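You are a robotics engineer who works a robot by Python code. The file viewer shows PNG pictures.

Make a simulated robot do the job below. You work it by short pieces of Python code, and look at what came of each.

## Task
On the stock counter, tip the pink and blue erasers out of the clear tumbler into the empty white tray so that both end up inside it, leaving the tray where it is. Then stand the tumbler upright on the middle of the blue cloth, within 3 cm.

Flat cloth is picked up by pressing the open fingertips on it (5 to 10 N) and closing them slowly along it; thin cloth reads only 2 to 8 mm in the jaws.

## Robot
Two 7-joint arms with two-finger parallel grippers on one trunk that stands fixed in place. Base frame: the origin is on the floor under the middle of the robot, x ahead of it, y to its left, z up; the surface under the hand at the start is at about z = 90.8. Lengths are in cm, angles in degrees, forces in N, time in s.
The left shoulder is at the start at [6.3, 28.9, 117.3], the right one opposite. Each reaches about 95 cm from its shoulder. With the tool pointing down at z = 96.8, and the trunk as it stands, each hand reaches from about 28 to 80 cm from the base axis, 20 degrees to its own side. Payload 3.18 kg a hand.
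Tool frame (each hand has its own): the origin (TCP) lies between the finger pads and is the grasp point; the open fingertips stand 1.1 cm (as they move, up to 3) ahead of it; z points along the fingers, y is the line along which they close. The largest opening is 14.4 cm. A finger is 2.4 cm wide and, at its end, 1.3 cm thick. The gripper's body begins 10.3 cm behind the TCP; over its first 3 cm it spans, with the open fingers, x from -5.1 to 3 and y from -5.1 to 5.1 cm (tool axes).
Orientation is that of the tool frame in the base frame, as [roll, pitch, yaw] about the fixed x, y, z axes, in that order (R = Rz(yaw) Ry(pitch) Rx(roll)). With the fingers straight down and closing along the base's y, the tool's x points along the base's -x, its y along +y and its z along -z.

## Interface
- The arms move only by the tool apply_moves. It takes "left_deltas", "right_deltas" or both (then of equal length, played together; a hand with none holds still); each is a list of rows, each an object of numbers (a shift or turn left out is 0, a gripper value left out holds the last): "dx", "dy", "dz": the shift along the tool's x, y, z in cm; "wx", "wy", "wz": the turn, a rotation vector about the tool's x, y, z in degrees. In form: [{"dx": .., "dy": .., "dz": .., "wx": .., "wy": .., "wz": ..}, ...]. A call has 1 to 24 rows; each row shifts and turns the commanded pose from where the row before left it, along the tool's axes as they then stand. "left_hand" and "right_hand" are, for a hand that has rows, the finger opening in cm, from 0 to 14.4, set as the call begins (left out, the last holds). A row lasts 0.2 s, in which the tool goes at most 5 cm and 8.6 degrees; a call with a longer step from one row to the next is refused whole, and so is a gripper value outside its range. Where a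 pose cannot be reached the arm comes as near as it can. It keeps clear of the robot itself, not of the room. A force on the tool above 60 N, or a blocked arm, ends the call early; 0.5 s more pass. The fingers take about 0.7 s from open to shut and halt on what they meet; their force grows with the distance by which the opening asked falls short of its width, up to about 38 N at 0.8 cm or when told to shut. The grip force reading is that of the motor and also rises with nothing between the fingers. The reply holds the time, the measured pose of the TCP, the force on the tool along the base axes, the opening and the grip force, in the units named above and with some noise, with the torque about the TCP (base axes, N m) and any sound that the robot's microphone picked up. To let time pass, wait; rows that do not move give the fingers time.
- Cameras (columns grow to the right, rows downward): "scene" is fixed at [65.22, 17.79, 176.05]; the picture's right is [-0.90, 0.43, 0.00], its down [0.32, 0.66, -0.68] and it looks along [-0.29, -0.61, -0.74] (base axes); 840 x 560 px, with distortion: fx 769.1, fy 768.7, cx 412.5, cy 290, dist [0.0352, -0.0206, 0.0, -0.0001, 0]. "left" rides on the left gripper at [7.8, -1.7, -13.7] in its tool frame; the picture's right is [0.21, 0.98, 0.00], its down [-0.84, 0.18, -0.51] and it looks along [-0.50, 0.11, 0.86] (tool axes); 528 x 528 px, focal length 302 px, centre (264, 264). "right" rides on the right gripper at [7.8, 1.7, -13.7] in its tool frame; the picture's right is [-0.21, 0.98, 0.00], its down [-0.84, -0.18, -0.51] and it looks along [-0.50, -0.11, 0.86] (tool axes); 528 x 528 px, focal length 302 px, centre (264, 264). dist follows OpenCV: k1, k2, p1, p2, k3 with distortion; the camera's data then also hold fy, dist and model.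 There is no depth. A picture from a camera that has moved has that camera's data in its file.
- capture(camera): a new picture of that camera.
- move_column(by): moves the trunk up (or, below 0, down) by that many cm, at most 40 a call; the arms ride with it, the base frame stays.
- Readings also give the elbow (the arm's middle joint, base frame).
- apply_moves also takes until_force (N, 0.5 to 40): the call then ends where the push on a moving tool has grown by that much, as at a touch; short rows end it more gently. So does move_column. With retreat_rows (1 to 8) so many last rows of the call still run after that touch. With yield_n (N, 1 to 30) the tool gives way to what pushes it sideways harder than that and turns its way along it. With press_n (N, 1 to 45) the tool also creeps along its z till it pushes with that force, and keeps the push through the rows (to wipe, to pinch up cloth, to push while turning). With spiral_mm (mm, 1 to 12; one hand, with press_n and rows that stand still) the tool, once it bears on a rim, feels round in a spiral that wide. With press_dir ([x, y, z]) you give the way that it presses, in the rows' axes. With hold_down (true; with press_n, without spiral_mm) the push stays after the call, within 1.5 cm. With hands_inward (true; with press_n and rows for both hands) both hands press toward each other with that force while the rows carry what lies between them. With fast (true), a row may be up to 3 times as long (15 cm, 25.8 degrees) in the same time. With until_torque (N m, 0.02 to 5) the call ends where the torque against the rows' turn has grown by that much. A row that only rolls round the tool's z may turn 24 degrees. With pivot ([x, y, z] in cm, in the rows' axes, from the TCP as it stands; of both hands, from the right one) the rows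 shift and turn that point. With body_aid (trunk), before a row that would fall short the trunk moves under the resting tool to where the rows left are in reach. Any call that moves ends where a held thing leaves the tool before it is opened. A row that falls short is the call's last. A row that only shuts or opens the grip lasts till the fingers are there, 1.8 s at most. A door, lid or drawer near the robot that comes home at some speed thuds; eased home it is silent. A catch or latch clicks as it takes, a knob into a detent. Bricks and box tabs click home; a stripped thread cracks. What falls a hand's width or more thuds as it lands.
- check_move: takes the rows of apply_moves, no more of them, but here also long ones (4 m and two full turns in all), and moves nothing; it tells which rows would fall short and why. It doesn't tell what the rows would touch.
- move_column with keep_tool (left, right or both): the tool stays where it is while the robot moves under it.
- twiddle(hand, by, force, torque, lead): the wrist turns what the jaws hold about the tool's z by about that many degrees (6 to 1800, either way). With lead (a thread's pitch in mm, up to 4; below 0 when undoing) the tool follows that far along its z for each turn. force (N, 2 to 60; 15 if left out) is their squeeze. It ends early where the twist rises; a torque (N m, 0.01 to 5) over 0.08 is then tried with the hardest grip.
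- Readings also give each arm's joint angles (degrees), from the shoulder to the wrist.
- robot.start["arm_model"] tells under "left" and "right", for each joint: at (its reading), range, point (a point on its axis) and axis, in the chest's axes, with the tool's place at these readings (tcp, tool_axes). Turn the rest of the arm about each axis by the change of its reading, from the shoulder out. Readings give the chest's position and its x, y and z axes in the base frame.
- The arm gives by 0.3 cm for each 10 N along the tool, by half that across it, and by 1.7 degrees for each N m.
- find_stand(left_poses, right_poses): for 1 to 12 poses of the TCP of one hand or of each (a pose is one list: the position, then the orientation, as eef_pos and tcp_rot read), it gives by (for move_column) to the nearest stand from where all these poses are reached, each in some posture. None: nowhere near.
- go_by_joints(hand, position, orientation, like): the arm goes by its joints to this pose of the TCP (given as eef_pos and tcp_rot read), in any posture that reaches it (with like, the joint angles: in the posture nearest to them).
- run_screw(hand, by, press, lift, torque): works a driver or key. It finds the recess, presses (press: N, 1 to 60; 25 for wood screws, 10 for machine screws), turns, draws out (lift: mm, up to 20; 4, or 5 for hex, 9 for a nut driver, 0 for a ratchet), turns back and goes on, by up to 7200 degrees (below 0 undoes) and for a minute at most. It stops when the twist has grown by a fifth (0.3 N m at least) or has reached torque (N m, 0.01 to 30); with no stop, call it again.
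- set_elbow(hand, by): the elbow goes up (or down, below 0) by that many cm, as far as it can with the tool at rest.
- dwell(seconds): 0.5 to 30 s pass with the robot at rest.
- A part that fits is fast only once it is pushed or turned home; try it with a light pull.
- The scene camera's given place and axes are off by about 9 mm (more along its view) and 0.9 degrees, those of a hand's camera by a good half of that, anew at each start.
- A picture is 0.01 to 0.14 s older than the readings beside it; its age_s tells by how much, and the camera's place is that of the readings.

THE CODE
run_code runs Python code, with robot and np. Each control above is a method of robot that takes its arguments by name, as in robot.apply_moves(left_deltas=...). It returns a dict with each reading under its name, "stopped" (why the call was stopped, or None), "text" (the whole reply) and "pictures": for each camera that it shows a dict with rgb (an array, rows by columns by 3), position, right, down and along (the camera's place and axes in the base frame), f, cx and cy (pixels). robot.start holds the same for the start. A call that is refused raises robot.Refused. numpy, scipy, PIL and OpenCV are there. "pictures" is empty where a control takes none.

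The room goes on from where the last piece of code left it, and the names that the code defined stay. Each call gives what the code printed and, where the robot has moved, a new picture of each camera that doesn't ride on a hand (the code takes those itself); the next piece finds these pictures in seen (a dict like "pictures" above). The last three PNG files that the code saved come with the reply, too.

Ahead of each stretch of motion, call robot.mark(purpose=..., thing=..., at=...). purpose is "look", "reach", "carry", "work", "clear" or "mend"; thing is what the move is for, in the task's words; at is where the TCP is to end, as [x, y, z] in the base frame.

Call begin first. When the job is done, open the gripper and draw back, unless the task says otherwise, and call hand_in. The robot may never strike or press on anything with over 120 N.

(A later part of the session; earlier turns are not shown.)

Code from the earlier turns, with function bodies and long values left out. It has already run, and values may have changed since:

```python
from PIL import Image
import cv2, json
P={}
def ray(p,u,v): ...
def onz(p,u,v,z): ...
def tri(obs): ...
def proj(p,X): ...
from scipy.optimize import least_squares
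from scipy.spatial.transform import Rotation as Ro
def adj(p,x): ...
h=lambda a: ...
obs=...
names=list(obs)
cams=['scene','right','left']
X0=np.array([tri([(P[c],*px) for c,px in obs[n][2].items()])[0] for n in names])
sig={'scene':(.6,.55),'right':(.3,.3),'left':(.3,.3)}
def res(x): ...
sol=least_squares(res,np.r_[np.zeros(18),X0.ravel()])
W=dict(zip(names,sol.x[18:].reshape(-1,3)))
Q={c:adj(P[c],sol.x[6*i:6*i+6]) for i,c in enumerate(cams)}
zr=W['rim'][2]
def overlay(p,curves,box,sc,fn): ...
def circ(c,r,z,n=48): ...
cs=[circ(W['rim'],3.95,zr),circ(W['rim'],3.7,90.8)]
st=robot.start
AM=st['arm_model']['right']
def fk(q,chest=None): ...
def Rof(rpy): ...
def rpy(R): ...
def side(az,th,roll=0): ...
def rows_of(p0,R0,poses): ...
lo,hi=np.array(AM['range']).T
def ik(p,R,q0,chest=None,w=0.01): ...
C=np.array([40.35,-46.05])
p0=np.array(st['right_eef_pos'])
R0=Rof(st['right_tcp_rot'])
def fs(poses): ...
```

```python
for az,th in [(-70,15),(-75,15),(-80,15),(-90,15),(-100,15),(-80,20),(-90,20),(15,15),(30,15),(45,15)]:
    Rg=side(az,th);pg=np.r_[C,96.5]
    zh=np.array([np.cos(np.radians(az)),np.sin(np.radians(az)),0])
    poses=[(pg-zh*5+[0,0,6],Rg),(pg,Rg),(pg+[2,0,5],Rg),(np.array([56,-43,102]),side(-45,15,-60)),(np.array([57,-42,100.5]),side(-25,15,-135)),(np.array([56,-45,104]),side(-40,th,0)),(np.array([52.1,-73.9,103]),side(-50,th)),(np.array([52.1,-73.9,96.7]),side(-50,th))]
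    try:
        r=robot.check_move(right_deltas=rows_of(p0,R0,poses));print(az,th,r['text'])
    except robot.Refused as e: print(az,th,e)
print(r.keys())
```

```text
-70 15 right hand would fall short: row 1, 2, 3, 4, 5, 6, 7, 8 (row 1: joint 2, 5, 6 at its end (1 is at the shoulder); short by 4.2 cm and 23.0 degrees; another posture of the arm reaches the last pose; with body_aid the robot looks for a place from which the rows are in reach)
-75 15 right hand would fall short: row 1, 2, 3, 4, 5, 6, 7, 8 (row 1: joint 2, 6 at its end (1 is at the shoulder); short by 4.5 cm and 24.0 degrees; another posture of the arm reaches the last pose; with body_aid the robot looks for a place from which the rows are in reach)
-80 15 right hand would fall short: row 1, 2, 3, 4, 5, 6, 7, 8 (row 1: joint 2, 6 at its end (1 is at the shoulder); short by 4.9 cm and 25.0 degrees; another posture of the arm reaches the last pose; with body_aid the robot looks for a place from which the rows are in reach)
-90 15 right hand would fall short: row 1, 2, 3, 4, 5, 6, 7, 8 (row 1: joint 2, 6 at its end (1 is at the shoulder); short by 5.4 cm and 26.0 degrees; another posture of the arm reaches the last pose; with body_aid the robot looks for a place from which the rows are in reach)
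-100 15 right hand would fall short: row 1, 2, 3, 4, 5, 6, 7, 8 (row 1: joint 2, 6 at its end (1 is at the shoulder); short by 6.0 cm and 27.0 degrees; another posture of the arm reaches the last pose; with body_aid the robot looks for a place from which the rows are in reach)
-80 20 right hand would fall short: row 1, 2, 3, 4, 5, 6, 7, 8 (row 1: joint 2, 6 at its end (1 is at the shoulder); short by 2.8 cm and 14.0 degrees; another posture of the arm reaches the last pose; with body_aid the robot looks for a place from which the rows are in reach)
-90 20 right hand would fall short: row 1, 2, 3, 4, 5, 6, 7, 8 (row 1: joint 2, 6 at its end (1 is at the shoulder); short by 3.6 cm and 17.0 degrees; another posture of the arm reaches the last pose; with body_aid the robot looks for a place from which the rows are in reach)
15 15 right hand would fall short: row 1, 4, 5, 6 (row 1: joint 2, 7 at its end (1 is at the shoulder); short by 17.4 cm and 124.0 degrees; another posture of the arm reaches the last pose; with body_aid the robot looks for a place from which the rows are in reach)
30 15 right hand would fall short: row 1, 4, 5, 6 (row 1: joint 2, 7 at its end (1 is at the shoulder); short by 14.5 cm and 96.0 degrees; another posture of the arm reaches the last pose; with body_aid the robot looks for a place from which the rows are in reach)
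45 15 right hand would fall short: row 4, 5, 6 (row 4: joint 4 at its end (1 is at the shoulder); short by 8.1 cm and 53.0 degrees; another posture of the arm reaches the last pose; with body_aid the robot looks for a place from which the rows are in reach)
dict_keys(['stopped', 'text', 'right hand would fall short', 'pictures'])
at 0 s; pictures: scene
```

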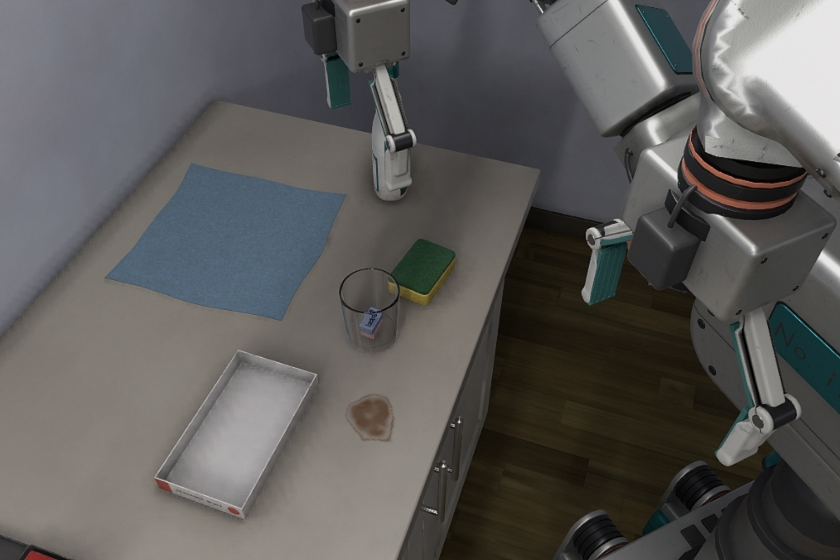

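```python
PT=np.array(AM['point']);AX=np.array(AM['axis']);AX/=np.linalg.norm(AX,axis=1)[:,None];AT=np.array(AM['at'])
KS=[np.array([[0,-a[2],a[1]],[a[2],0,-a[0]],[-a[1],a[0],0]]) for a in AX];KS2=[k@k for k in KS]
TC=np.array(AM['tcp']);TA=np.array(AM['tool_axes']).T
CH0=(np.array(st['chest position']),np.array(st['chest axes']).T)
I3=np.eye(3)
def fkj(q,chest):
    cp,ca=chest;R=ca.copy();t=cp.copy();pts=np.zeros((7,3));ax=np.zeros((7,3));d=np.radians(q-AT)
    for i in range(7):
        pts[i]=R@PT[i]+t;ax[i]=R@AX[i]
        R=R@(I3+np.sin(d[i])*KS[i]+(1-np.cos(d[i]))*KS2[i]);t=pts[i]-R@PT[i]
    T=R@TC+t
    return T,R@TA,pts,np.r_[np.cross(ax,T-pts).T,ax.T*25]
def ik2(p,R,q0,chest,it=60):
    q=np.array(q0,float)
    for k in range(it):
        T,RT,pts,J=fkj(q,chest)
        e=np.r_[p-T,25*cv2.Rodrigues(R@RT.T)[0].ravel()]
        n=np.linalg.norm(e)
        if n<.02:break
        if n>12:e*=12/n
        dq=J.T@np.linalg.solve(J@J.T+1.0*np.eye(6),e)
        bl=((q<=lo)&(dq<0))|((q>=hi)&(dq>0))
        if bl.any():
            J=J*(~bl);dq=J.T@np.linalg.solve(J@J.T+1.0*np.eye(6),e)
        q=np.clip(q+np.degrees(dq),lo,hi)
    return q,n,pts
rng=np.random.default_rng(0)
def allsol(p,R,chest,n=60):
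    out=[]
    for i in range(n):
        q,e,pts=ik2(p,R,rng.uniform(lo,hi),chest)
        if e<.1 and all(np.abs(q-o[0]).max()>25 for o in out): out.append((q,pts[3]))
    return sorted(out,key=lambda o:(o[0][5]>0,o[1][2]))
np.set_printoptions(precision=0,suppress=True,linewidth=150)
CH1=(CH0[0]+[0,0,11],CH0[1])
for nm,p,R,ch in [('g-80',np.r_[C,96.5],side(-80,15),CH0),('g-45 up',np.r_[C,96.5],side(-45,15),CH1),('g-70 up',np.r_[C,96.5],side(-70,15),CH1),('g20',np.r_[C,96.5],side(20,15),CH0),('pour',np.array([57,-42,100.5]),side(-25,15,-135),CH0),('pour up',np.array([57,-42,100.5]),side(-25,15,-135),CH1),('place up',np.array([52.1,-73.9,96.7]),side(-45,15),CH1)]:
    print(nm)
    for q,e in allsol(p,R,ch): print('  ',q,'elbow',e)
```

```text
g-80
   [   8.    5.  -16.  133.  -25. -140.  -79.] elbow [ 12. -31.  81.]
   [   3.  -23.   -1.  133.  -62.  -94. -108.] elbow [  9. -15.  84.]
   [  7.   4. -15. 133.  49. 137.  -5.] elbow [ 12. -31.  81.]
   [ 10.  13. -21. 133.  31. 164. -25.] elbow [ 14. -36.  82.]
   [  3. -19.  -4. 133.  61. 100.  13.] elbow [  9. -17.  83.]
g-45 up
   [-27.   9.  -5. 139. -36. -75. -98.] elbow [ -9. -34.  96.]
   [ 169.  130.  145.  139.   -3. -126.  -47.] elbow [  3. -56. 104.]
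   [  -8.   52.  -38.  139.    0. -129.  -43.] elbow [  4. -57. 104.]
   [  28.   64.  -80.  139.   42. -164.    5.] elbow [ 15. -60. 112.]
   [-27.  14.  -7. 139. 100.  80.  41.] elbow [ -9. -37.  96.]
   [-26. -17.   8. 139. 116.  47.  28.] elbow [ -8. -19.  97.]
   [170. 129. 144. 139.  88. 127.  45.] elbow [  3. -56. 104.]
   [  4.  59. -53. 139.  83. 142.  44.] elbow [  8. -59. 107.]
   [ 28.  64. -80. 139.  73. 164.  37.] elbow [ 15. -60. 112.]
g-70 up
   [  -3.   22.  -26.  128.   -7. -142.  -51.] elbow [  5. -42.  94.]
   [-12. -18.  -0. 128. -59. -80. -97.] elbow [ -0. -18.  94.]
   [ -6.  17. -22. 128.  66. 131.  23.] elbow [  4. -38.  93.]
   [-12. -22.   2. 128.  76.  74.  39.] elbow [  0. -15.  95.]
   [  2.  30. -33. 128.  49. 163.   5.] elbow [  8. -46.  96.]
g20
   [  14.   -5.   72.  138.  128. -142. -172.] elbow [ 14. -29.  82.]
   [  -8.    4.   60.  138.  113. -103.  171.] elbow [  1. -34.  82.]
   [-37.  24.  50. 138. 106. -57. 157.] elbow [-13. -46.  91.]
   [-66.  44.  52. 138. 115. -19. 135.] elbow [-16. -56. 107.]
   [ 105.  131. -126.  138.  134.  -10.  113.] elbow [-15. -58. 111.]
   [  95.  127. -122.  138. -164.   -7.   52.] elbow [-13. -60. 115.]
   [  85.  124. -117.  138. -121.  -12.   13.] elbow [-12. -61. 119.]
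   [ 116.   21.  129.  138.    6. -164.   73.] elbow [ 38. -45. 128.]
   [ 127.   30.  130.  138.  -25. -133.   43.] elbow [ 33. -49. 133.]
   [169.  53. 121. 138. -65. -76.   9.] elbow [ 13. -60. 136.]
   [-20. 131. -55. 138. -60. -85.  13.] elbow [ 17. -58. 136.]
   [  11.   -4.   71.  138. -157.  136.  -98.] elbow [ 12. -29.  81.]
   [ -38.   25.   50.  138. -104.   56.  -54.] elbow [-13. -46.  92.]
   [ 117.  137. -129.  138.  -78.   21.  -52.] elbow [-16. -55. 106.]
   [-64.  43.  51. 138. -78.  21. -53.] elbow [-16. -56. 106.]
   [ 104.  131. -125.  138.  -45.    9.  -77.] elbow [-15. -58. 112.]
   [  86.  124. -117.  138.   52.   12. -172.] elbow [-12. -61. 118.]
   [  63.  120. -104.  138.   71.   27.  165.] elbow [ -7. -62. 124.]
   [116.  21. 129. 138.  37. 164. 105.] elbow [ 38. -45. 128.]
   [ 34. 118. -85. 138.  74.  44. 156.] elbow [ -1. -63. 130.]
   [136.  35. 130. 138.  63. 118. 132.] elbow [ 29. -52. 135.]
   [-44. 144. -50. 138.  63. 117. 133.] elbow [ 29. -52. 135.]
pour
   [ 10.  -2.   7. 139.   4. -84.  78.] elbow [ 13. -28.  82.]
   [ 14. -23.  18. 139.   4. -75.  51.] elbow [ 16. -16.  85.]
   [  24.   56.  -33.  139.   24. -109.  152.] elbow [ 16. -58.  98.]
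   [  51.   68.  -65.  139.   31. -113.  171.] elbow [ 19. -62. 107.]
   [  92.   68. -110.  139.   37. -115. -172.] elbow [ 22. -62. 116.]
   [ 122.   57. -146.  139.   43. -113. -154.] elbow [ 26. -59. 125.]
   [ -44.  147.   11.  139.   48. -107. -130.] elbow [ 31. -48. 136.]
   [  12.  -17.   14.  139.  140.   77. -164.] elbow [ 15. -19.  83.]
   [  10.   27.   -8.  139.  132.   97. -125.] elbow [ 13. -45.  85.]
   [  22.   55.  -30.  139.  133.  109. -100.] elbow [ 16. -58.  97.]
   [ 74.  70. -90. 139. 139. 114. -75.] elbow [ 21. -62. 112.]
   [ 115.   62. -137.  139.  146.  114.  -55.] elbow [ 25. -60. 122.]
pour up
   [ -1. -14.  14. 129.  -4. -53.  62.] elbow [  6. -21.  93.]
   [ -4.  17.  -5. 129. -10. -70. 107.] elbow [  5. -40.  93.]
   [  4.  43. -25. 129.  -3. -88. 141.] elbow [ 10. -53. 101.]
   [  25.   60.  -53.  129.    7. -101.  166.] elbow [ 16. -59. 110.]
   [  63.   65.  -97.  129.   18. -110. -171.] elbow [ 22. -61. 119.]
   [  95.   57. -136.  129.   30. -116. -149.] elbow [ 28. -58. 127.]
   [ -66.  147.   16.  129.   45. -118. -120.] elbow [ 36. -48. 136.]
   [  -3.   -7.    9.  129.  143.   56. -136.] elbow [  5. -25.  92.]
   [  1.  37. -18. 129. 127.  83. -96.] elbow [  8. -50.  98.]
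   [ 21.  58. -47. 129. 125.  99. -78.] elbow [ 15. -59. 109.]
   [  66.   64. -101.  129.  127.  111.  -61.] elbow [ 22. -61. 119.]
place up
   [  11.    3.   46.  106.   12.  -45. -172.] elbow [ 13. -33.  93.]
   [-17.  52.  11. 106.  -5. -61. -82.] elbow [  1. -58. 107.]
   [ 74. -10. 113. 106.  39. -67.  96.] elbow [ 40. -26. 115.]
   [-20.  71.  -3. 106.  -1. -70. -56.] elbow [  4. -63. 116.]
   [ -2.  83. -32. 106.   3. -75. -39.] elbow [  8. -65. 122.]
   [ 33.  86. -69. 106.   5. -77. -34.] elbow [ 10. -65. 124.]
   [  77.   86. -116.  106.    6.  -78.  -30.] elbow [ 11. -65. 125.]
   [ 105.   84. -147.  106.    8.  -79.  -26.] elbow [ 12. -65. 127.]
   [105.  17. 147. 106.  35. -83.  54.] elbow [ 40. -41. 133.]
   [-57. 120.  -5. 106.  18. -86.   4.] elbow [ 24. -61. 135.]
   [-66. 147. -22. 106.  30. -86.  35.] elbow [ 35. -50. 136.]
   [  6.   9.  40. 106. 164.  45.  -2.] elbow [ 10. -36.  93.]
   [ -8.  30.  24. 106. 150.  51.  36.] elbow [  3. -48.  97.]
   [ 21.  86. -57. 106. 141.  77. 102.] elbow [ 10. -65. 124.]
   [  74.   86. -113.  106.  142.   78.  105.] elbow [ 11. -65. 125.]
   [ 105.   84. -147.  106.  143.   79.  109.] elbow [ 12. -65. 127.]
at 0 s; pictures: none, as the robot has not moved
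```

```python
qs,e,_=ik2(p0,R0,AT,CH1);print('start after trunk',qs,e)
def jpath(qa,qb,ch,show=False):
    A=fkj(qa,ch)[0];B=fkj(qb,ch)[0];dev=0;Ln=0;prev=A;zmin=999;ang=0;Rp=fkj(qa,ch)[1]
    for s in np.linspace(0,1,11):
        T,R,pts,_=fkj(qa+(qb-qa)*s,ch)
        t=np.clip((T-A)@(B-A)/((B-A)@(B-A)),0,1);dev=max(dev,np.linalg.norm(T-A-t*(B-A)));Ln+=np.linalg.norm(T-prev);prev=T;zmin=min(zmin,T[2])
        ang+=np.degrees(np.linalg.norm(cv2.Rodrigues(R@Rp.T)[0]));Rp=R
        if show: print('    ',T,'wrist',pts[5],'elbow',pts[3],'z',R[:,2]*100)
    return np.array([dev,Ln,zmin,ang])
for az in [-55,-65,-75]:
    Rg=side(az,15);zh=np.array([np.cos(np.radians(az)),np.sin(np.radians(az)),0])
    pp=np.r_[C,96.5]-zh*3+[0,0,8]
    print(az,pp)
    for q,el in allsol(pp,Rg,CH1,80):
        if abs(q[0])<100: print('  ',q,'elbow',el,jpath(qs,q,CH1),jpath(AT,q,CH1))
```

```text
start after trunk [ -18.  109.   48.  114. -111.  132.  170.] 0.0001989875390092129
-55 [ 39. -44. 104.]
-65 [ 39. -43. 104.]
   [  -3.   15.  -25.  141.  -19. -137.  -74.] elbow [  5. -37.  93.] [ 19.  62. 105. 333.] [ 21.  64. 105. 322.]
   [   3.   25.  -32.  141.    9. -164.  -47.] elbow [  9. -43.  95.] [ 20.  70. 105. 334.] [ 22.  71. 105. 321.]
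   [ -13.  -22.   -7.  141.  -58.  -79. -113.] elbow [ -0. -15.  95.] [ 16.  50. 105. 332.] [ 18.  59. 105. 328.]
   [  2.  24. -31. 141.  44. 159. -11.] elbow [  8. -42.  94.] [ 25.  82. 105. 353.] [ 20.  75. 105. 350.]
   [-13. -23.  -7. 141.  77.  78.  22.] elbow [ -0. -14.  96.] [ 21.  78. 104. 329.] [ 15.  69. 104. 330.]
-75 [ 40. -43. 104.]
   [   1.    5.  -21.  134.  -29. -135.  -77.] elbow [  8. -31.  92.] [ 19.  63. 105. 339.] [ 22.  65. 105. 329.]
   [   6.   15.  -28.  134.   -0. -164.  -51.] elbow [ 11. -37.  93.] [ 20.  72. 105. 342.] [ 23.  74. 105. 329.]
   [  -5.  -18.   -9.  134.  -58.  -98. -100.] elbow [  4. -17.  94.] [ 17.  53. 105. 335.] [ 20.  59. 105. 329.]
   [  3.   9. -23. 134.  46. 144.  -4.] elbow [  9. -33.  92.] [ 23.  77. 105. 349.] [ 18.  69. 105. 347.]
   [ -5. -16. -10. 134.  61. 101.  18.] elbow [  5. -19.  93.] [ 20.  74. 104. 335.] [ 16.  66. 104. 335.]
at 0 s; pictures: none, as the robot has not moved
```

```python
def hz(az): return np.array([np.cos(np.radians(az)),np.sin(np.radians(az)),0])
for az,bk,up in [(-70,2,8),(-75,2,10)]:
    Rg=side(az,15);pp=np.r_[C,96.5]-hz(az)*bk+[0,0,up]
    q,e,pts=ik2(pp,Rg,[0,8,-22,135,55,135,5],CH1);print(q,e,pts[3]);print(jpath(AT,q,CH1,True))
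def interp(a,b,n):
    (pa,Ra),(pb,Rb)=a,b;w=Ro.from_matrix(Ra.T@Rb).as_rotvec()
    return [(pa+(pb-pa)*s,Ra@Ro.from_rotvec(w*s).as_matrix()) for s in np.linspace(0,1,n+1)[1:]]
keys=[(pp,Rg),(np.r_[C,96.5],Rg),(np.r_[C+[2,0],102],Rg),(np.array([55,-44,102]),side(-70,15,-70)),(np.array([57,-42,100.5]),side(-70,12,-140)),(np.array([55,-47,104]),side(-65,15,0)),(np.array([52.1,-73.9,96.7]),side(-60,15))]
for a,b in zip(keys,keys[1:]):
    for p,R in interp(a,b,10): q,e,pts=ik2(p,R,q,CH1)
    print(q,round(e,2),'elbow',pts[3],'wrist',pts[5])
```

```text
[ -1.  10. -21. 137.  57. 134.   3.] 0.00013648031042565113 [  6. -34.  92.]
     [ 40. -45. 137.] wrist [ 40. -45. 162.] elbow [ 13. -59. 148.] z [   0.    0. -100.]
     [ 35. -42. 132.] wrist [ 41. -51. 154.] elbow [ 12. -63. 142.] z [-23.  36. -90.]
     [ 30. -39. 130.] wrist [ 41. -56. 146.] elbow [ 10. -65. 135.] z [-44.  65. -62.]
     [ 26. -38. 131.] wrist [ 41. -57. 137.] elbow [  9. -65. 128.] z [-59.  78. -22.]
     [ 23. -39. 134.] wrist [ 40. -56. 128.] elbow [  8. -65. 121.] z [-67.  71.  23.]
     [ 22. -42. 136.] wrist [ 39. -53. 120.] elbow [  7. -62. 114.] z [-67.  43.  61.]
     [ 23. -48. 135.] wrist [ 38. -48. 114.] elbow [  7. -59. 107.] z [-58.   1.  81.]
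     [ 26. -53. 130.] wrist [ 37. -42. 110.] elbow [  6. -54. 102.] z [-42. -45.  79.]
     [ 30. -55. 122.] wrist [ 35. -35. 108.] elbow [  6. -48.  97.] z [-20. -81.  55.]
     [ 35. -52. 113.] wrist [ 33. -28. 109.] elbow [  6. -41.  94.] z [  7. -99.  16.]
     [ 40. -44. 105.] wrist [ 31. -21. 111.] elbow [  6. -34.  92.] z [ 33. -91. -26.]
[ 18.  72. 105. 345.]
[  3.   3. -19. 136.  52. 133.  -1.] 0.0019272321162338419 [  9. -30.  92.]
     [ 40. -45. 137.] wrist [ 40. -45. 162.] elbow [ 13. -59. 148.] z [   0.    0. -100.]
     [ 35. -43. 132.] wrist [ 41. -52. 154.] elbow [ 11. -63. 142.] z [-22.  36. -91.]
     [ 30. -40. 130.] wrist [ 41. -56. 146.] elbow [ 10. -65. 134.] z [-41.  66. -63.]
     [ 26. -38. 131.] wrist [ 40. -58. 137.] elbow [  9. -65. 127.] z [-56.  80. -23.]
     [ 23. -39. 133.] wrist [ 40. -57. 128.] elbow [  8. -64. 119.] z [-65.  73.  20.]
     [ 22. -42. 135.] wrist [ 39. -54. 120.] elbow [  8. -62. 112.] z [-68.  46.  57.]
     [ 23. -47. 134.] wrist [ 39. -48. 115.] elbow [  7. -57. 105.] z [-64.   4.  77.]
     [ 25. -52. 130.] wrist [ 38. -42. 111.] elbow [  7. -52. 100.] z [-51. -42.  75.]
     [ 29. -54. 122.] wrist [ 37. -34. 109.] elbow [  8. -45.  96.] z [-30. -80.  52.]
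     [ 34. -52. 114.] wrist [ 35. -27. 110.] elbow [  8. -38.  93.] z [ -4. -99.  14.]
     [ 40. -44. 107.] wrist [ 34. -21. 113.] elbow [  9. -30.  92.] z [ 25. -93. -26.]
[ 18.  69. 107. 347.]
[ -2.  16. -22. 125.  59. 140.  17.] 0.0 elbow [  6. -38.  93.] wrist [ 34. -23. 103.]
[  3.  11. -19. 128.  58. 137.   7.] 0.01 elbow [  9. -35.  92.] wrist [ 36. -23. 108.]
[ 17.   4. -16. 109.  71. 119. -51.] 0.0 elbow [ 18. -31.  94.] wrist [ 47. -21. 108.]
[  17.   -4.  -12.  102.   69.  107. -111.] 0.01 elbow [ 18. -26.  94.] wrist [ 49. -19. 106.]
[ 17.  15. -18. 116.  80. 125.  15.] 0.0 elbow [ 18. -38.  95.] wrist [ 45. -25. 110.]
[ -4.  50.  -1. 103. 131.  85.  60.] 0.0 elbow [  7. -57. 105.] wrist [ 40. -53. 103.]
at 0 s; pictures: none, as the robot has not moved
```

```python
np.set_printoptions(precision=1,suppress=True,linewidth=150)
ZT=90.8;H=9.05;RR=4.05
TRC=np.mean([W[k] for k in ['t1','t2','t3','t4']],0);CL=np.mean([W[k] for k in ['c1','c2','c3','c4']],0);print(TRC,CL)
def pourpose(az,th,tilt,lip,hg):
    # tumbler tips toward azimuth az (the way the fingers pointed while upright)
    Rg=side(az,th);d=hz(az);Rt=Ro.from_rotvec(np.cross([0,0,1],d)*np.radians(tilt)).as_matrix()
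    return np.array(lip)-Rt@(d*RR+[0,0,H-hg]),Rt@Rg
hg=4.6
def short(r): return r['text'][:150]
for th in [25,30,35,40]:
  for az in [-75,-90,-110,-135]:
    Rg=side(az,th);pg=np.r_[C,ZT+hg];ap=-136.5
    poses=[(pg-Rg[:,2]*5+[0,0,5],Rg),(pg,Rg),(pg+[2,1,5],Rg),pourpose(ap,th,60,[62,-38,99.5],hg),pourpose(ap,th,100,[62,-38,94.5],hg),pourpose(ap,th,138,[62,-38,94.5],hg),pourpose(ap,th,70,[59,-43,101],hg),(np.r_[CL[:2],101],side(-80,th)),(np.r_[CL[:2],ZT+hg],side(-80,th))]
    r=robot.check_move(right_deltas=rows_of(p0,R0,poses));print(th,az,short(r))
```

```text
[ 61.6 -38.3  93.3] [ 52.1 -73.9  91.1]
25 -75 right hand would fall short: row 1, 2 (row 1: joint 2, 5 at its end (1 is at the shoulder); short by 0.5 cm and 3.0 degrees; another posture of the ar
25 -90 right hand would fall short: row 1 (row 1: joint 2, 6 at its end (1 is at the shoulder); short by 1.2 cm and 6.0 degrees; another posture of the arm r
25 -110 right hand would fall short: row 1, 2, 3, 4 (row 1: joint 2, 6 at its end (1 is at the shoulder); short by 2.7 cm and 11.0 degrees; another posture of
25 -135 right hand would fall short: row 1, 2, 3, 4 (row 1: joint 2, 6 at its end (1 is at the shoulder); short by 3.9 cm and 14.0 degrees; another posture of
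30 -75 every row is in reach
30 -90 every row is in reach
30 -110 every row is in reach
30 -135 right hand would fall short: row 1 (row 1: joint 2, 6 at its end (1 is at the shoulder); short by 1.7 cm and 6.0 degrees; another posture of the arm r
35 -75 every row is in reach
35 -90 every row is in reach
35 -110 every row is in reach
35 -135 every row is in reach
40 -75 every row is in reach
40 -90 every row is in reach
40 -110 every row is in reach
40 -135 every row is in reach
at 0 s; pictures: scene
```

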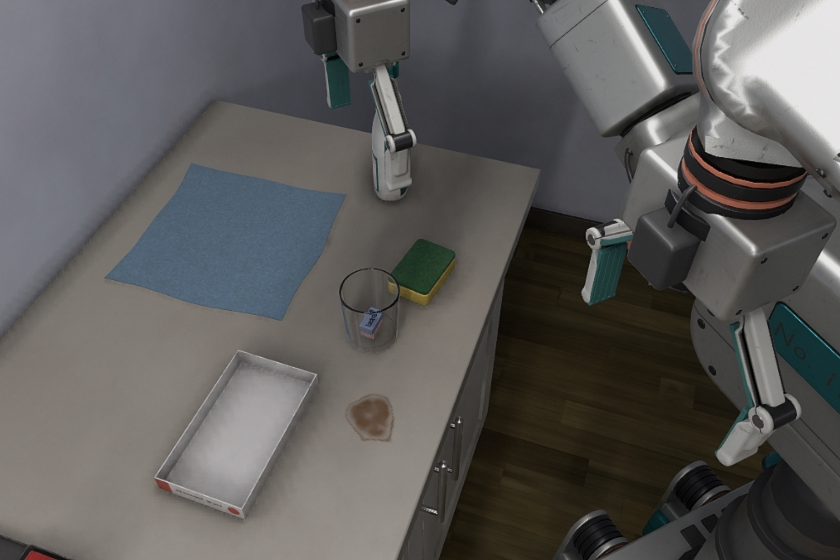

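```python
from scipy.interpolate import CubicSpline
from scipy.spatial.transform import RotationSpline
TH=32;AZG=-97;hg=5.0
Rg=side(AZG,TH);pg=np.r_[C,ZT+hg];ap=-136.5
pre=pg-Rg[:,2]*6+[0,0,4.5]
poses=[(pre,Rg),(pg,Rg),(pg+[2,1,5],Rg),pourpose(ap,TH,60,[62,-38,99.5],hg),pourpose(ap,TH,100,[62,-38,94.5],hg),pourpose(ap,TH,143,[62,-38,95.5],hg),pourpose(ap,TH,70,[59,-43,101],hg),(np.r_[CL[:2],101],side(-85,TH)),(np.r_[CL[:2],ZT+hg],side(-85,TH))]
chk=robot.check_move(right_deltas=rows_of(p0,R0,poses));print(chk['text'])
cur=[p0.copy(),R0.copy()]
def ease(n,a=.25,b=.25):
    t=(np.arange(n)+.5)/n;v=np.minimum(1,np.minimum(t/a if a else 1+0*t,(1-t)/b if b else 1+0*t));return np.cumsum(v)/v.sum()
def line(a,b,ss):
    (pa,Ra),(pb,Rb)=a,b;w=Ro.from_matrix(Ra.T@Rb).as_rotvec()
    return [(pa+(pb-pa)*s,Ra@Ro.from_rotvec(w*s).as_matrix()) for s in ss]
def report(r):
    print('stopped',r['stopped'],'t',r['clock'])
    for k in r:
        if k.startswith('right_') or 'sound' in k or k=='chest position': print(' ',k,r[k])
    print('  cmd-meas',np.round(cur[0]-r['right_eef_pos'],2).tolist(),np.degrees(Ro.from_matrix(cur[1]@Rof(r['right_tcp_rot']).T).as_rotvec()))
def go(poses,**kw):
    r=robot.apply_moves(right_deltas=rows_of(cur[0],cur[1],poses),**kw)
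    if r['stopped']: cur[:]=[np.array(r['right_eef_pos']),Rof(r['right_tcp_rot'])]
    else: cur[:]=[np.array(poses[-1][0]),poses[-1][1]]
    report(r);return r
def snap(c='right',fn='r.png',sc=2):
    p=robot.capture(camera=c)['pictures'][c];im=Image.fromarray(p['rgb']);im.resize((im.width*sc,im.height*sc),Image.LANCZOS).save(fn);return p
if 'every row' in chk['text']:
    robot.mark(purpose='reach',thing='clear tumbler',at=[float(v) for v in pg])
    r=go(line(cur,(pre,Rg),ease(16)),right_hand=11.0)
    print(r['text'])
    p1=snap()
    overlay(p1,[circ(C,4.0,99.85),circ(C,3.5,90.8)],(0,0,528,528),2,'r.png')
```

```text
every row is in reach
stopped None t 3.6
  right_eef_pos [41.07, -40.87, 103.6]
  right_tcp_rot [-179.8, -57.9, -97.5]
  right_contact_force [-0.4, 0.3, -0.3]
  right_moment [-0.01, -0.01, -0.01]
  right_finger_gap 10.98
  right_grasp_force 0.1
  right_joint angles [-51.1, 146.8, 47.5, 123.8, -147.9, 155.1, 106.6]
  right_elbow [33.46, -46.68, 133.91]
  chest position [4.33, -0.16, 117.52]
  cmd-meas [-0.1, -0.13, -0.12] [-0.1  0.1  0.3]
clock: 3.6
left_eef_pos: [33.88, -5.11, 130.35]
left_tcp_rot: [-179.8, 0.0, -180.0]
left_contact_force: [-0.4, -0.4, -0.3]
left_moment: [0.01, -0.01, 0.01]
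left_finger_gap: 14.38
left_grasp_force: 0.1
left_joint angles: [144.6, 1.9, -86.2, 79.0, -85.4, 128.1, -141.0]
left_elbow: [28.95, 27.34, 146.05]
right_eef_pos: [41.07, -40.87, 103.6]
right_tcp_rot: [-179.8, -57.9, -97.5]
right_contact_force: [-0.4, 0.3, -0.3]
right_moment: [-0.01, -0.01, -0.01]
right_finger_gap: 10.98
right_grasp_force: 0.1
right_joint angles: [-51.1, 146.8, 47.5, 123.8, -147.9, 155.1, 106.6]
right_elbow: [33.46, -46.68, 133.91]
right joints allow a turn about the tool's z of: [70.0, -280.0]
trunk travel left (down, up): [-25.4, 11.6]
chest position: [4.33, -0.16, 117.52]
chest axes: [[0.9982, 0.0, -0.0598], [0.0, 1.0, 0.0], [0.0598, 0.0, 0.9982]]
at 4 s; pictures: scene, r.png
```

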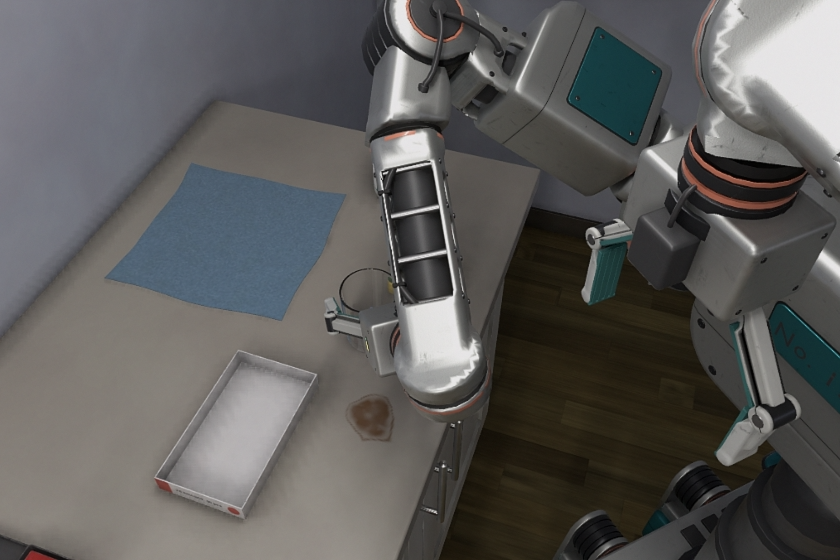

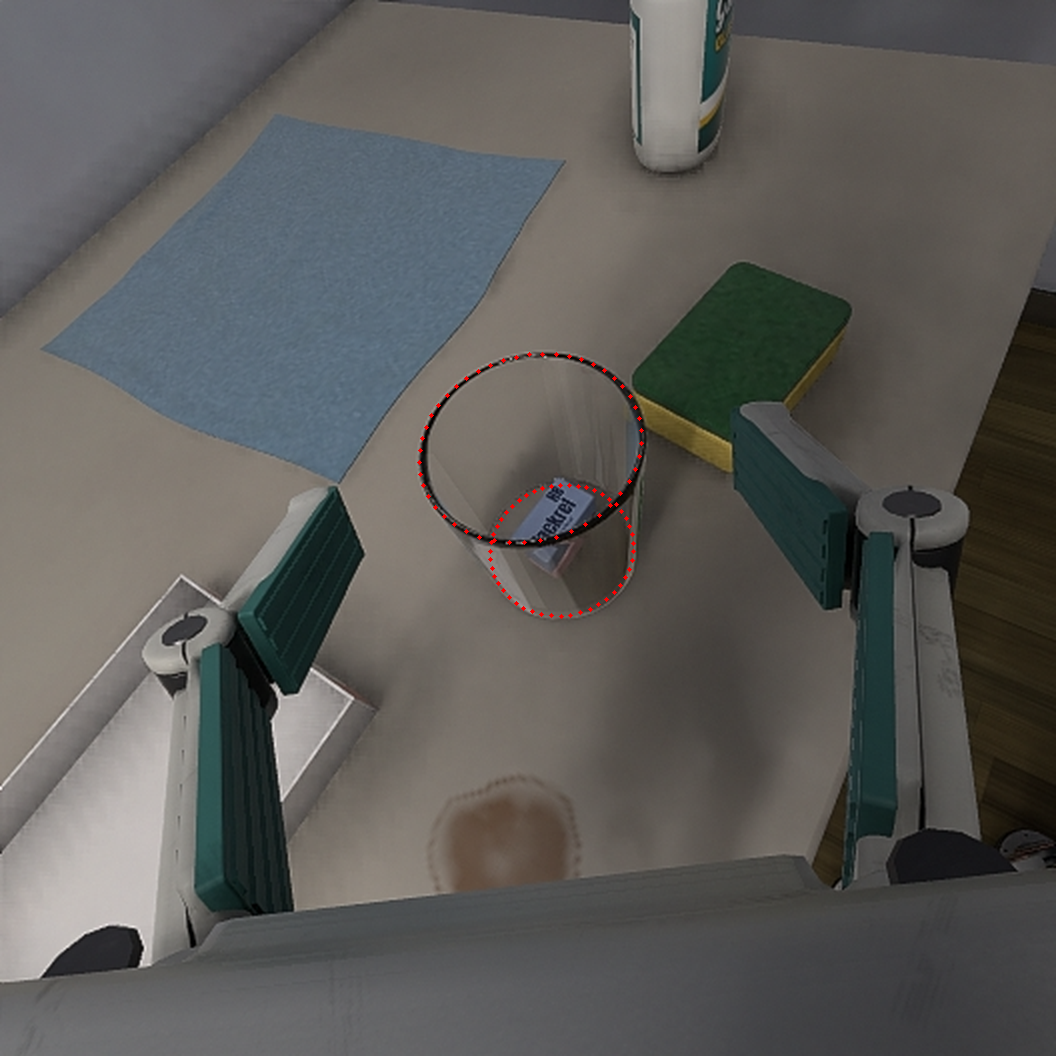

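```python
for n,px in [('c1',(277,113)),('c2',(566,161)),('c3',(339,483)),('c4',(41,349)),('t1',(182,576)),('t2',(356,697))]:
    print(n,W[n],onz(p1,*h(px),W[n][2]),tri([(p1,*h(px)),(P['right'],*obs[n][2]['right'])])[0])
r=go(line(cur,(pg,Rg),ease(7,.25,.4)))
if not r['stopped']:
    r=go([(pg,Rg)]*2,right_hand=6.9)
p2=snap()
```

```text
c1 [ 53.1 -94.   91.1] [ 53.  -94.1  91.1] [ 52.9 -93.   91.6]
c2 [ 32.2 -74.8  91.2] [ 32.2 -74.5  91.2] [ 32.3 -74.3  91.4]
c3 [ 51.1 -53.9  91. ] [ 51.  -53.6  91. ] [ 51.1 -53.5  91.2]
c4 [ 71.8 -73.1  91. ] [ 72.1 -73.3  91. ] [ 71.6 -72.5  91.6]
t1 [ 58.3 -49.4  93.3] [ 58.5 -49.3  93.3] [ 58.1 -48.9  93.9]
t2 [ 50.3 -41.1  93.3] [ 50.3 -40.9  93.3] [ 50.2 -40.9  93.6]
stopped None t 5.5
  right_eef_pos [40.39, -45.88, 95.91]
  right_tcp_rot [-179.8, -58.1, -97.2]
  right_contact_force [0.2, -0.6, 0.7]
  right_moment [-0.05, 0.0, -0.01]
  right_finger_gap 10.98
  right_grasp_force 0.1
  right_joint angles [-54.9, 144.0, 36.3, 125.3, -143.6, 136.1, 123.1]
  right_elbow [33.61, -48.96, 131.23]
  chest position [4.23, 0.03, 117.3]
  cmd-meas [-0.04, -0.17, -0.11] [0.1 0.1 0. ]
stopped None t 6.7
  right_eef_pos [40.39, -45.89, 95.89]
  right_tcp_rot [-179.6, -58.2, -97.3]
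  right_contact_force [0.3, 0.3, 0.1]
  right_mean force [-0.02, -0.14, 0.57]
  right_moment [0.0, -0.02, -0.03]
  right_finger_gap 7.53
  right_grasp_force 22.5
  right_joint angles [-54.9, 144.0, 36.3, 125.3, -143.7, 136.1, 123.2]
  right_elbow [33.61, -48.96, 131.23]
  chest position [4.25, 0.02, 117.3]
  cmd-meas [-0.04, -0.16, -0.09] [ 0.2  0.2 -0. ]
at 7 s; pictures: scene, r.png
```

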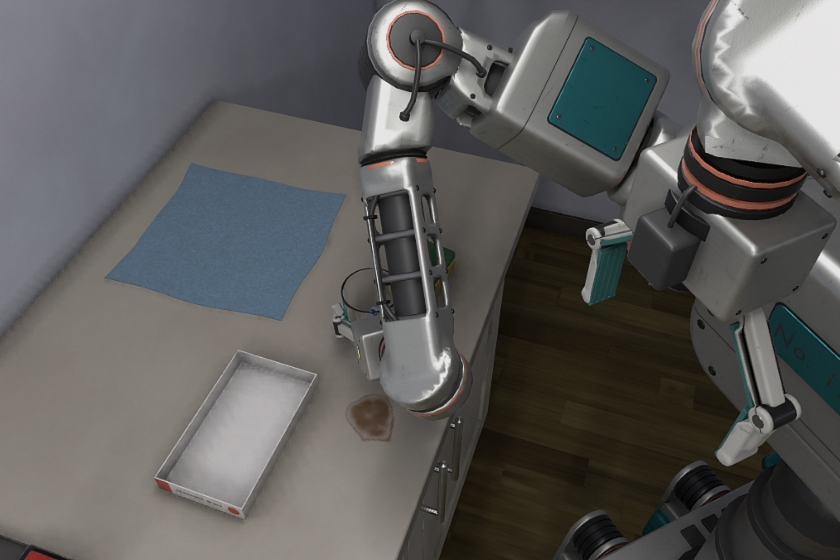

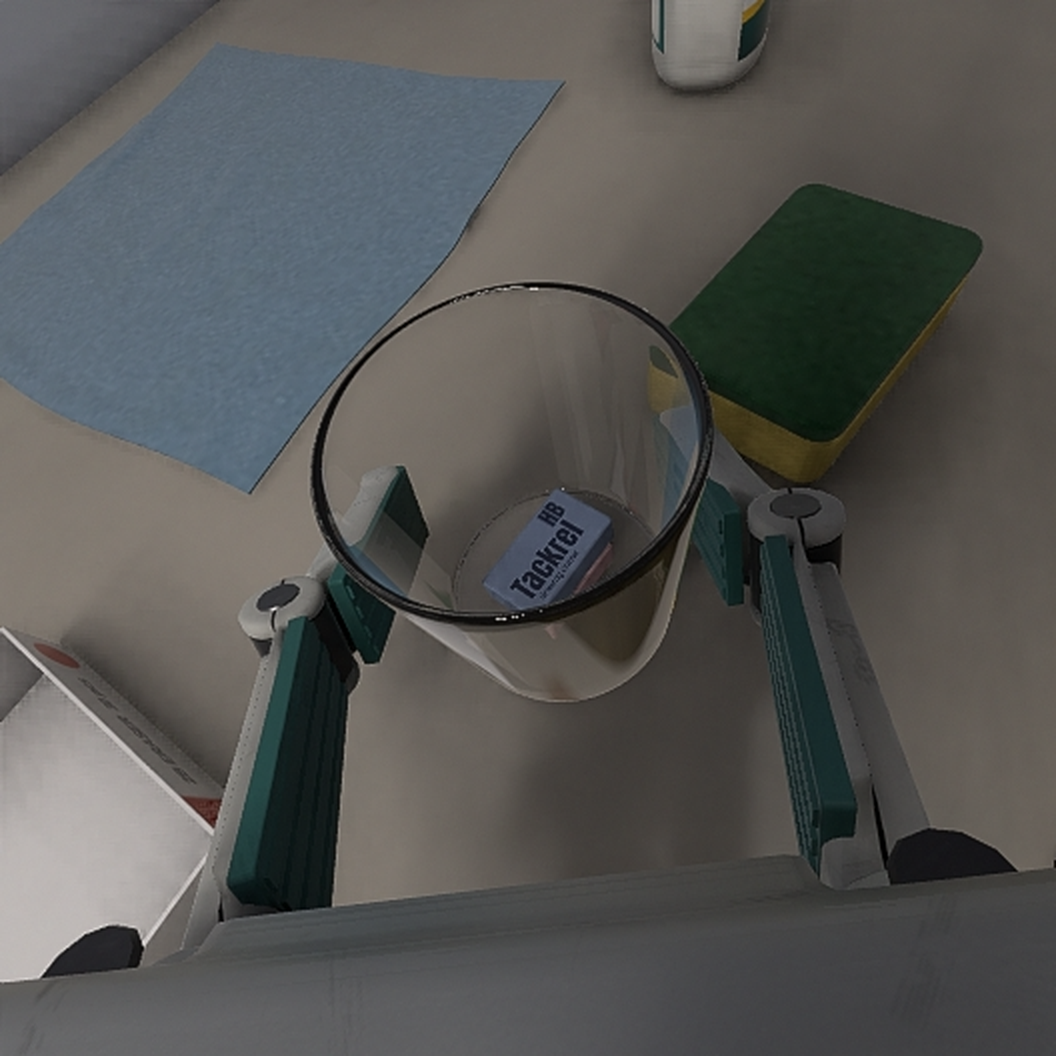

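```python
A_=(W['t3']+W['t4']-W['t1']-W['t2']);A_[2]=0;A_/=np.linalg.norm(A_);N_=np.array([A_[1],-A_[0],0])
ap=np.degrees(np.arctan2(-A_[1],-A_[0]));print(ap)
def tiltR(az,T): return Ro.from_rotvec(np.cross([0,0,1],hz(az))*np.radians(T)).as_matrix()@side(az,TH)
def bez(Ps,s):
    Ps=[np.array(p,float) for p in Ps]
    while len(Ps)>1: Ps=[a+(b-a)*s for a,b in zip(Ps,Ps[1:])]
    return Ps[0]
sm=lambda s,a,b:(lambda t:t*t*(3-2*t))(np.clip((s-a)/(b-a),0,1))
cup=(np.r_[circ(C,4.1,99.85),circ(C,3.55,90.8)]-pg)@Rg
camb=np.array([[7.8+i*2.2,1.7+j*2.5,-13.7+k*2.2] for i in(-1,1) for j in(-1,1) for k in(-1,1)])
def clear(poses):
    for p,R in poses:
        X=cup@R.T+p;Y=camb@R.T+p
        over=lambda X,m:(abs((X-TRC)@A_)<10+m)&(abs((X-TRC)@N_)<5.8+m)
        print(p,'tilt %.0f'%np.degrees(np.arccos(np.clip((R@Rg.T)[2,2],-1,1))),'cup low %.1f'%X[:,2].min(),over(X,1).any(),'cam low %.1f'%Y[:,2].min(),over(Y,.5).any())
PP=TRC+A_*3.3;PP[2]=100.7
carry=[(bez([pg,pg+[0,0,8],pg+[6,2,7.5],PP],s),tiltR(AZG+(ap-AZG)*sm(s,.15,1),60*np.clip((s-.25)/.75,0,1)**1.5)) for s in ease(20,.2,.2)]
def pourp(T): return (np.r_[PP[:2],np.interp(T,[60,90,132,145],[100.7,99.8,99.8,102.5])],tiltR(ap,T))
rest=[pourp(T) for T in (90,120,132,142)]
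clear(carry+rest)
chk=robot.check_move(right_deltas=rows_of(cur[0],cur[1],carry+rest));print(chk['text'])
print(max(np.linalg.norm([w['wx'],w['wy'],w['wz']]) for w in rows_of(cur[0],cur[1],carry)))
if 'every row' in chk['text']:
    robot.mark(purpose='carry',thing='clear tumbler',at=[float(v) for v in PP])
    r=go(carry);p3=snap()
```

```text
-136.52293356817827
[ 40.4 -46.   96. ] tilt 0 cup low 91.0 False cam low 106.8 False
[ 40.4 -46.   96.5] tilt 0 cup low 91.5 False cam low 107.4 False
[ 40.4 -46.   97.4] tilt 0 cup low 92.4 False cam low 108.2 False
[ 40.6 -45.9  98.4] tilt 0 cup low 93.4 False cam low 109.3 False
[ 41.  -45.8  99.4] tilt 0 cup low 94.4 False cam low 110.3 False
[ 41.6 -45.6 100.3] tilt 0 cup low 95.3 False cam low 111.1 False
[ 42.3 -45.3 101. ] tilt 1 cup low 95.9 False cam low 112.0 False
[ 43.2 -45.  101.6] tilt 4 cup low 96.3 False cam low 112.9 False
[ 44.3 -44.6 102. ] tilt 8 cup low 96.5 False cam low 113.6 False
[ 45.6 -44.1 102.2] tilt 12 cup low 96.6 False cam low 114.2 False
[ 47.  -43.4 102.4] tilt 16 cup low 96.6 True cam low 114.7 False
[ 48.8 -42.7 102.4] tilt 21 cup low 96.5 True cam low 115.0 True
[ 50.7 -41.9 102.3] tilt 27 cup low 96.3 True cam low 115.1 True
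[ 52.8 -41.  102.2] tilt 33 cup low 96.0 True cam low 114.9 True
[ 55.3 -40.  101.9] tilt 39 cup low 95.8 True cam low 114.6 True
[ 57.9 -38.8 101.6] tilt 46 cup low 95.5 True cam low 114.0 True
[ 60.4 -37.7 101.2] tilt 52 cup low 95.3 True cam low 113.3 True
[ 62.4 -36.8 100.9] tilt 56 cup low 95.2 True cam low 112.6 True
[ 63.6 -36.3 100.8] tilt 59 cup low 95.1 True cam low 112.1 True
[ 64.  -36.1 100.7] tilt 60 cup low 95.1 True cam low 111.8 True
[ 64.  -36.1  99.8] tilt 90 cup low 95.7 True cam low 104.3 True
[ 64.  -36.1  99.8] tilt 120 cup low 94.2 True cam low 96.4 True
[ 64.  -36.1  99.8] tilt 132 cup low 94.0 True cam low 93.4 True
[ 64.  -36.1 101.9] tilt 142 cup low 96.2 True cam low 93.1 True
every row is in reach
7.163516709601804
stopped None t 11.1
  right_eef_pos [63.9, -36.16, 100.67]
  right_tcp_rot [-180.0, 1.7, -136.6]
  right_contact_force [0.5, -0.6, -2.9]
  right_moment [-0.14, 0.09, -0.03]
  right_finger_gap 7.74
  right_grasp_force 30.3
  right_joint angles [-61.0, 138.1, 61.8, 78.4, -99.4, 98.8, 137.0]
  right_elbow [33.08, -51.01, 128.33]
  chest position [4.28, -0.0, 117.28]
  cmd-meas [0.08, 0.09, 0.03] [ 0.2 -0.2  0.1]
at 11 s; pictures: scene, r.png
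```

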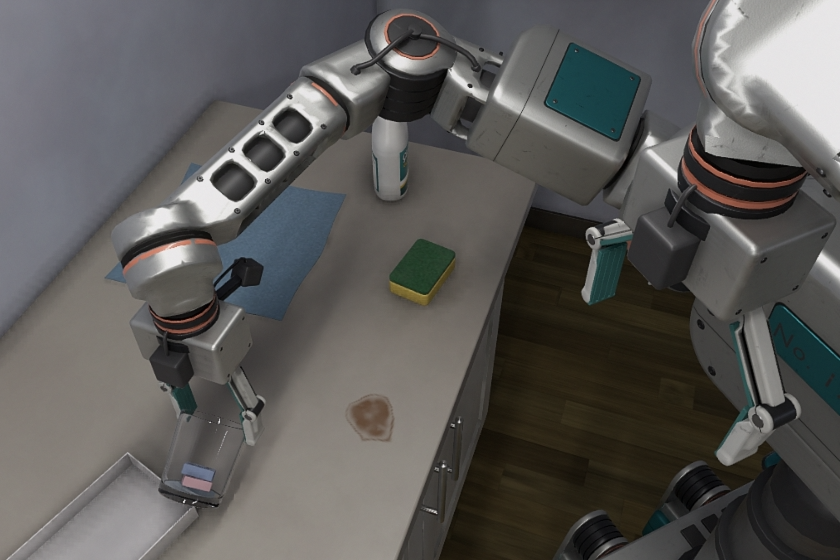

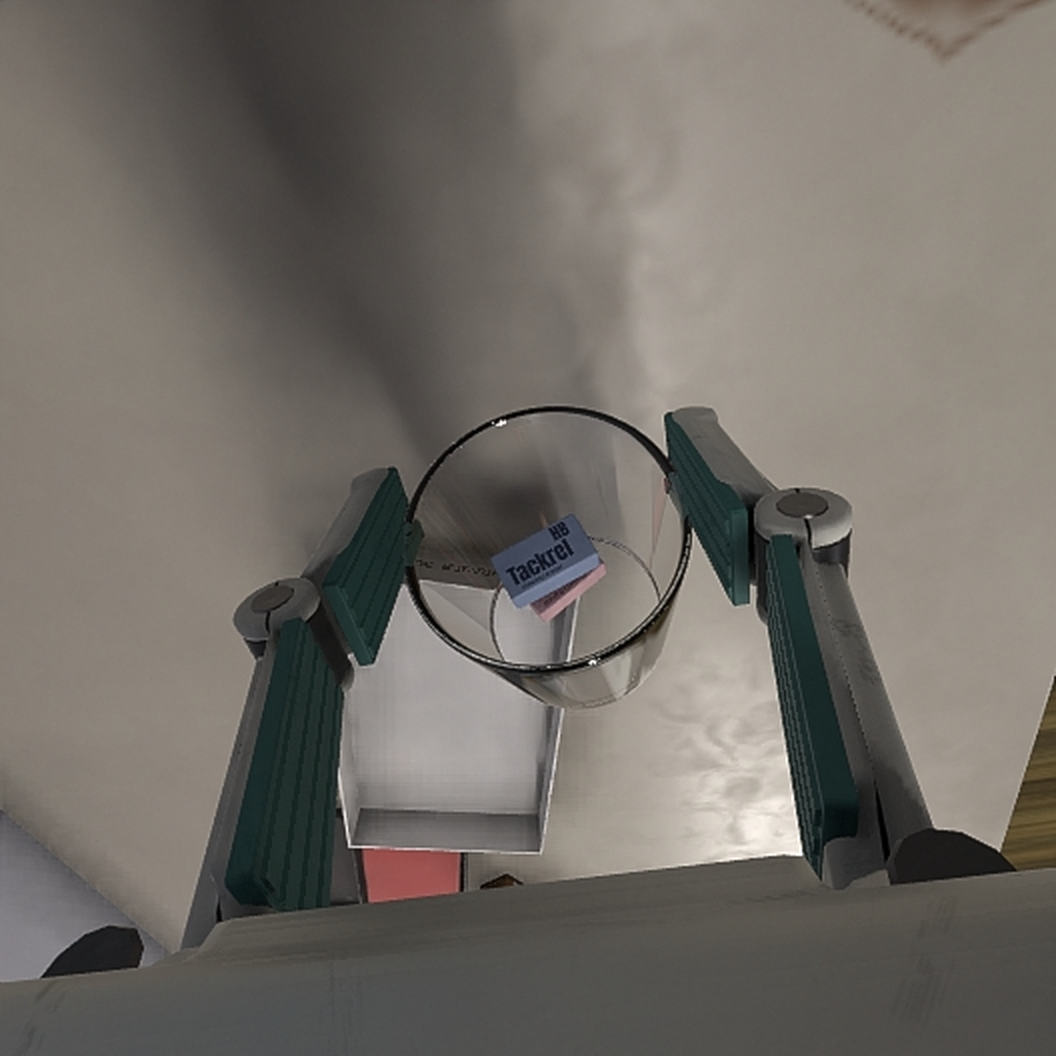

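```python
print(r['text'])
s3=robot.capture(camera='scene');print(s3['text']);s3=s3['pictures']['scene'];S3=adj(s3,sol.x[:6])
p3b=snap()
Image.fromarray(s3['rgb']).crop((100,360,300,560)).resize((1200,1200),Image.LANCZOS).save('s.png')
Image.fromarray(p3b['rgb']).crop((150,180,400,440)).resize((1250,1300),Image.LANCZOS).save('r.png')
print(np.abs(p3b['rgb'].astype(int)-p3['rgb']).mean())
l3=snap('left','l.png')
```

```text
clock: 11.1
left_eef_pos: [33.9, -5.14, 130.34]
left_tcp_rot: [-179.8, 0.0, -180.0]
left_contact_force: [0.3, 0.0, 0.5]
left_moment: [-0.01, 0.04, 0.02]
left_finger_gap: 14.38
left_grasp_force: 0.1
left_joint angles: [144.9, 1.8, -86.2, 78.8, -85.5, 128.3, -141.2]
left_elbow: [28.85, 27.09, 145.7]
right_eef_pos: [63.9, -36.16, 100.67]
right_tcp_rot: [-180.0, 1.7, -136.6]
right_contact_force: [0.5, -0.6, -2.9]
right_moment: [-0.14, 0.09, -0.03]
right_finger_gap: 7.74
right_grasp_force: 30.3
right_joint angles: [-61.0, 138.1, 61.8, 78.4, -99.4, 98.8, 137.0]
right_elbow: [33.08, -51.01, 128.33]
right joints allow a turn about the tool's z of: [30.0, -310.0]
trunk travel left (down, up): [-25.4, 11.6]
chest position: [4.28, -0.0, 117.28]
chest axes: [[0.9981, 0.0, -0.062], [0.0, 1.0, 0.0002], [0.062, -0.0002, 0.9981]]
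taken
5.045192693985308
at 11 s; pictures: s.png, r.png, l.png
```

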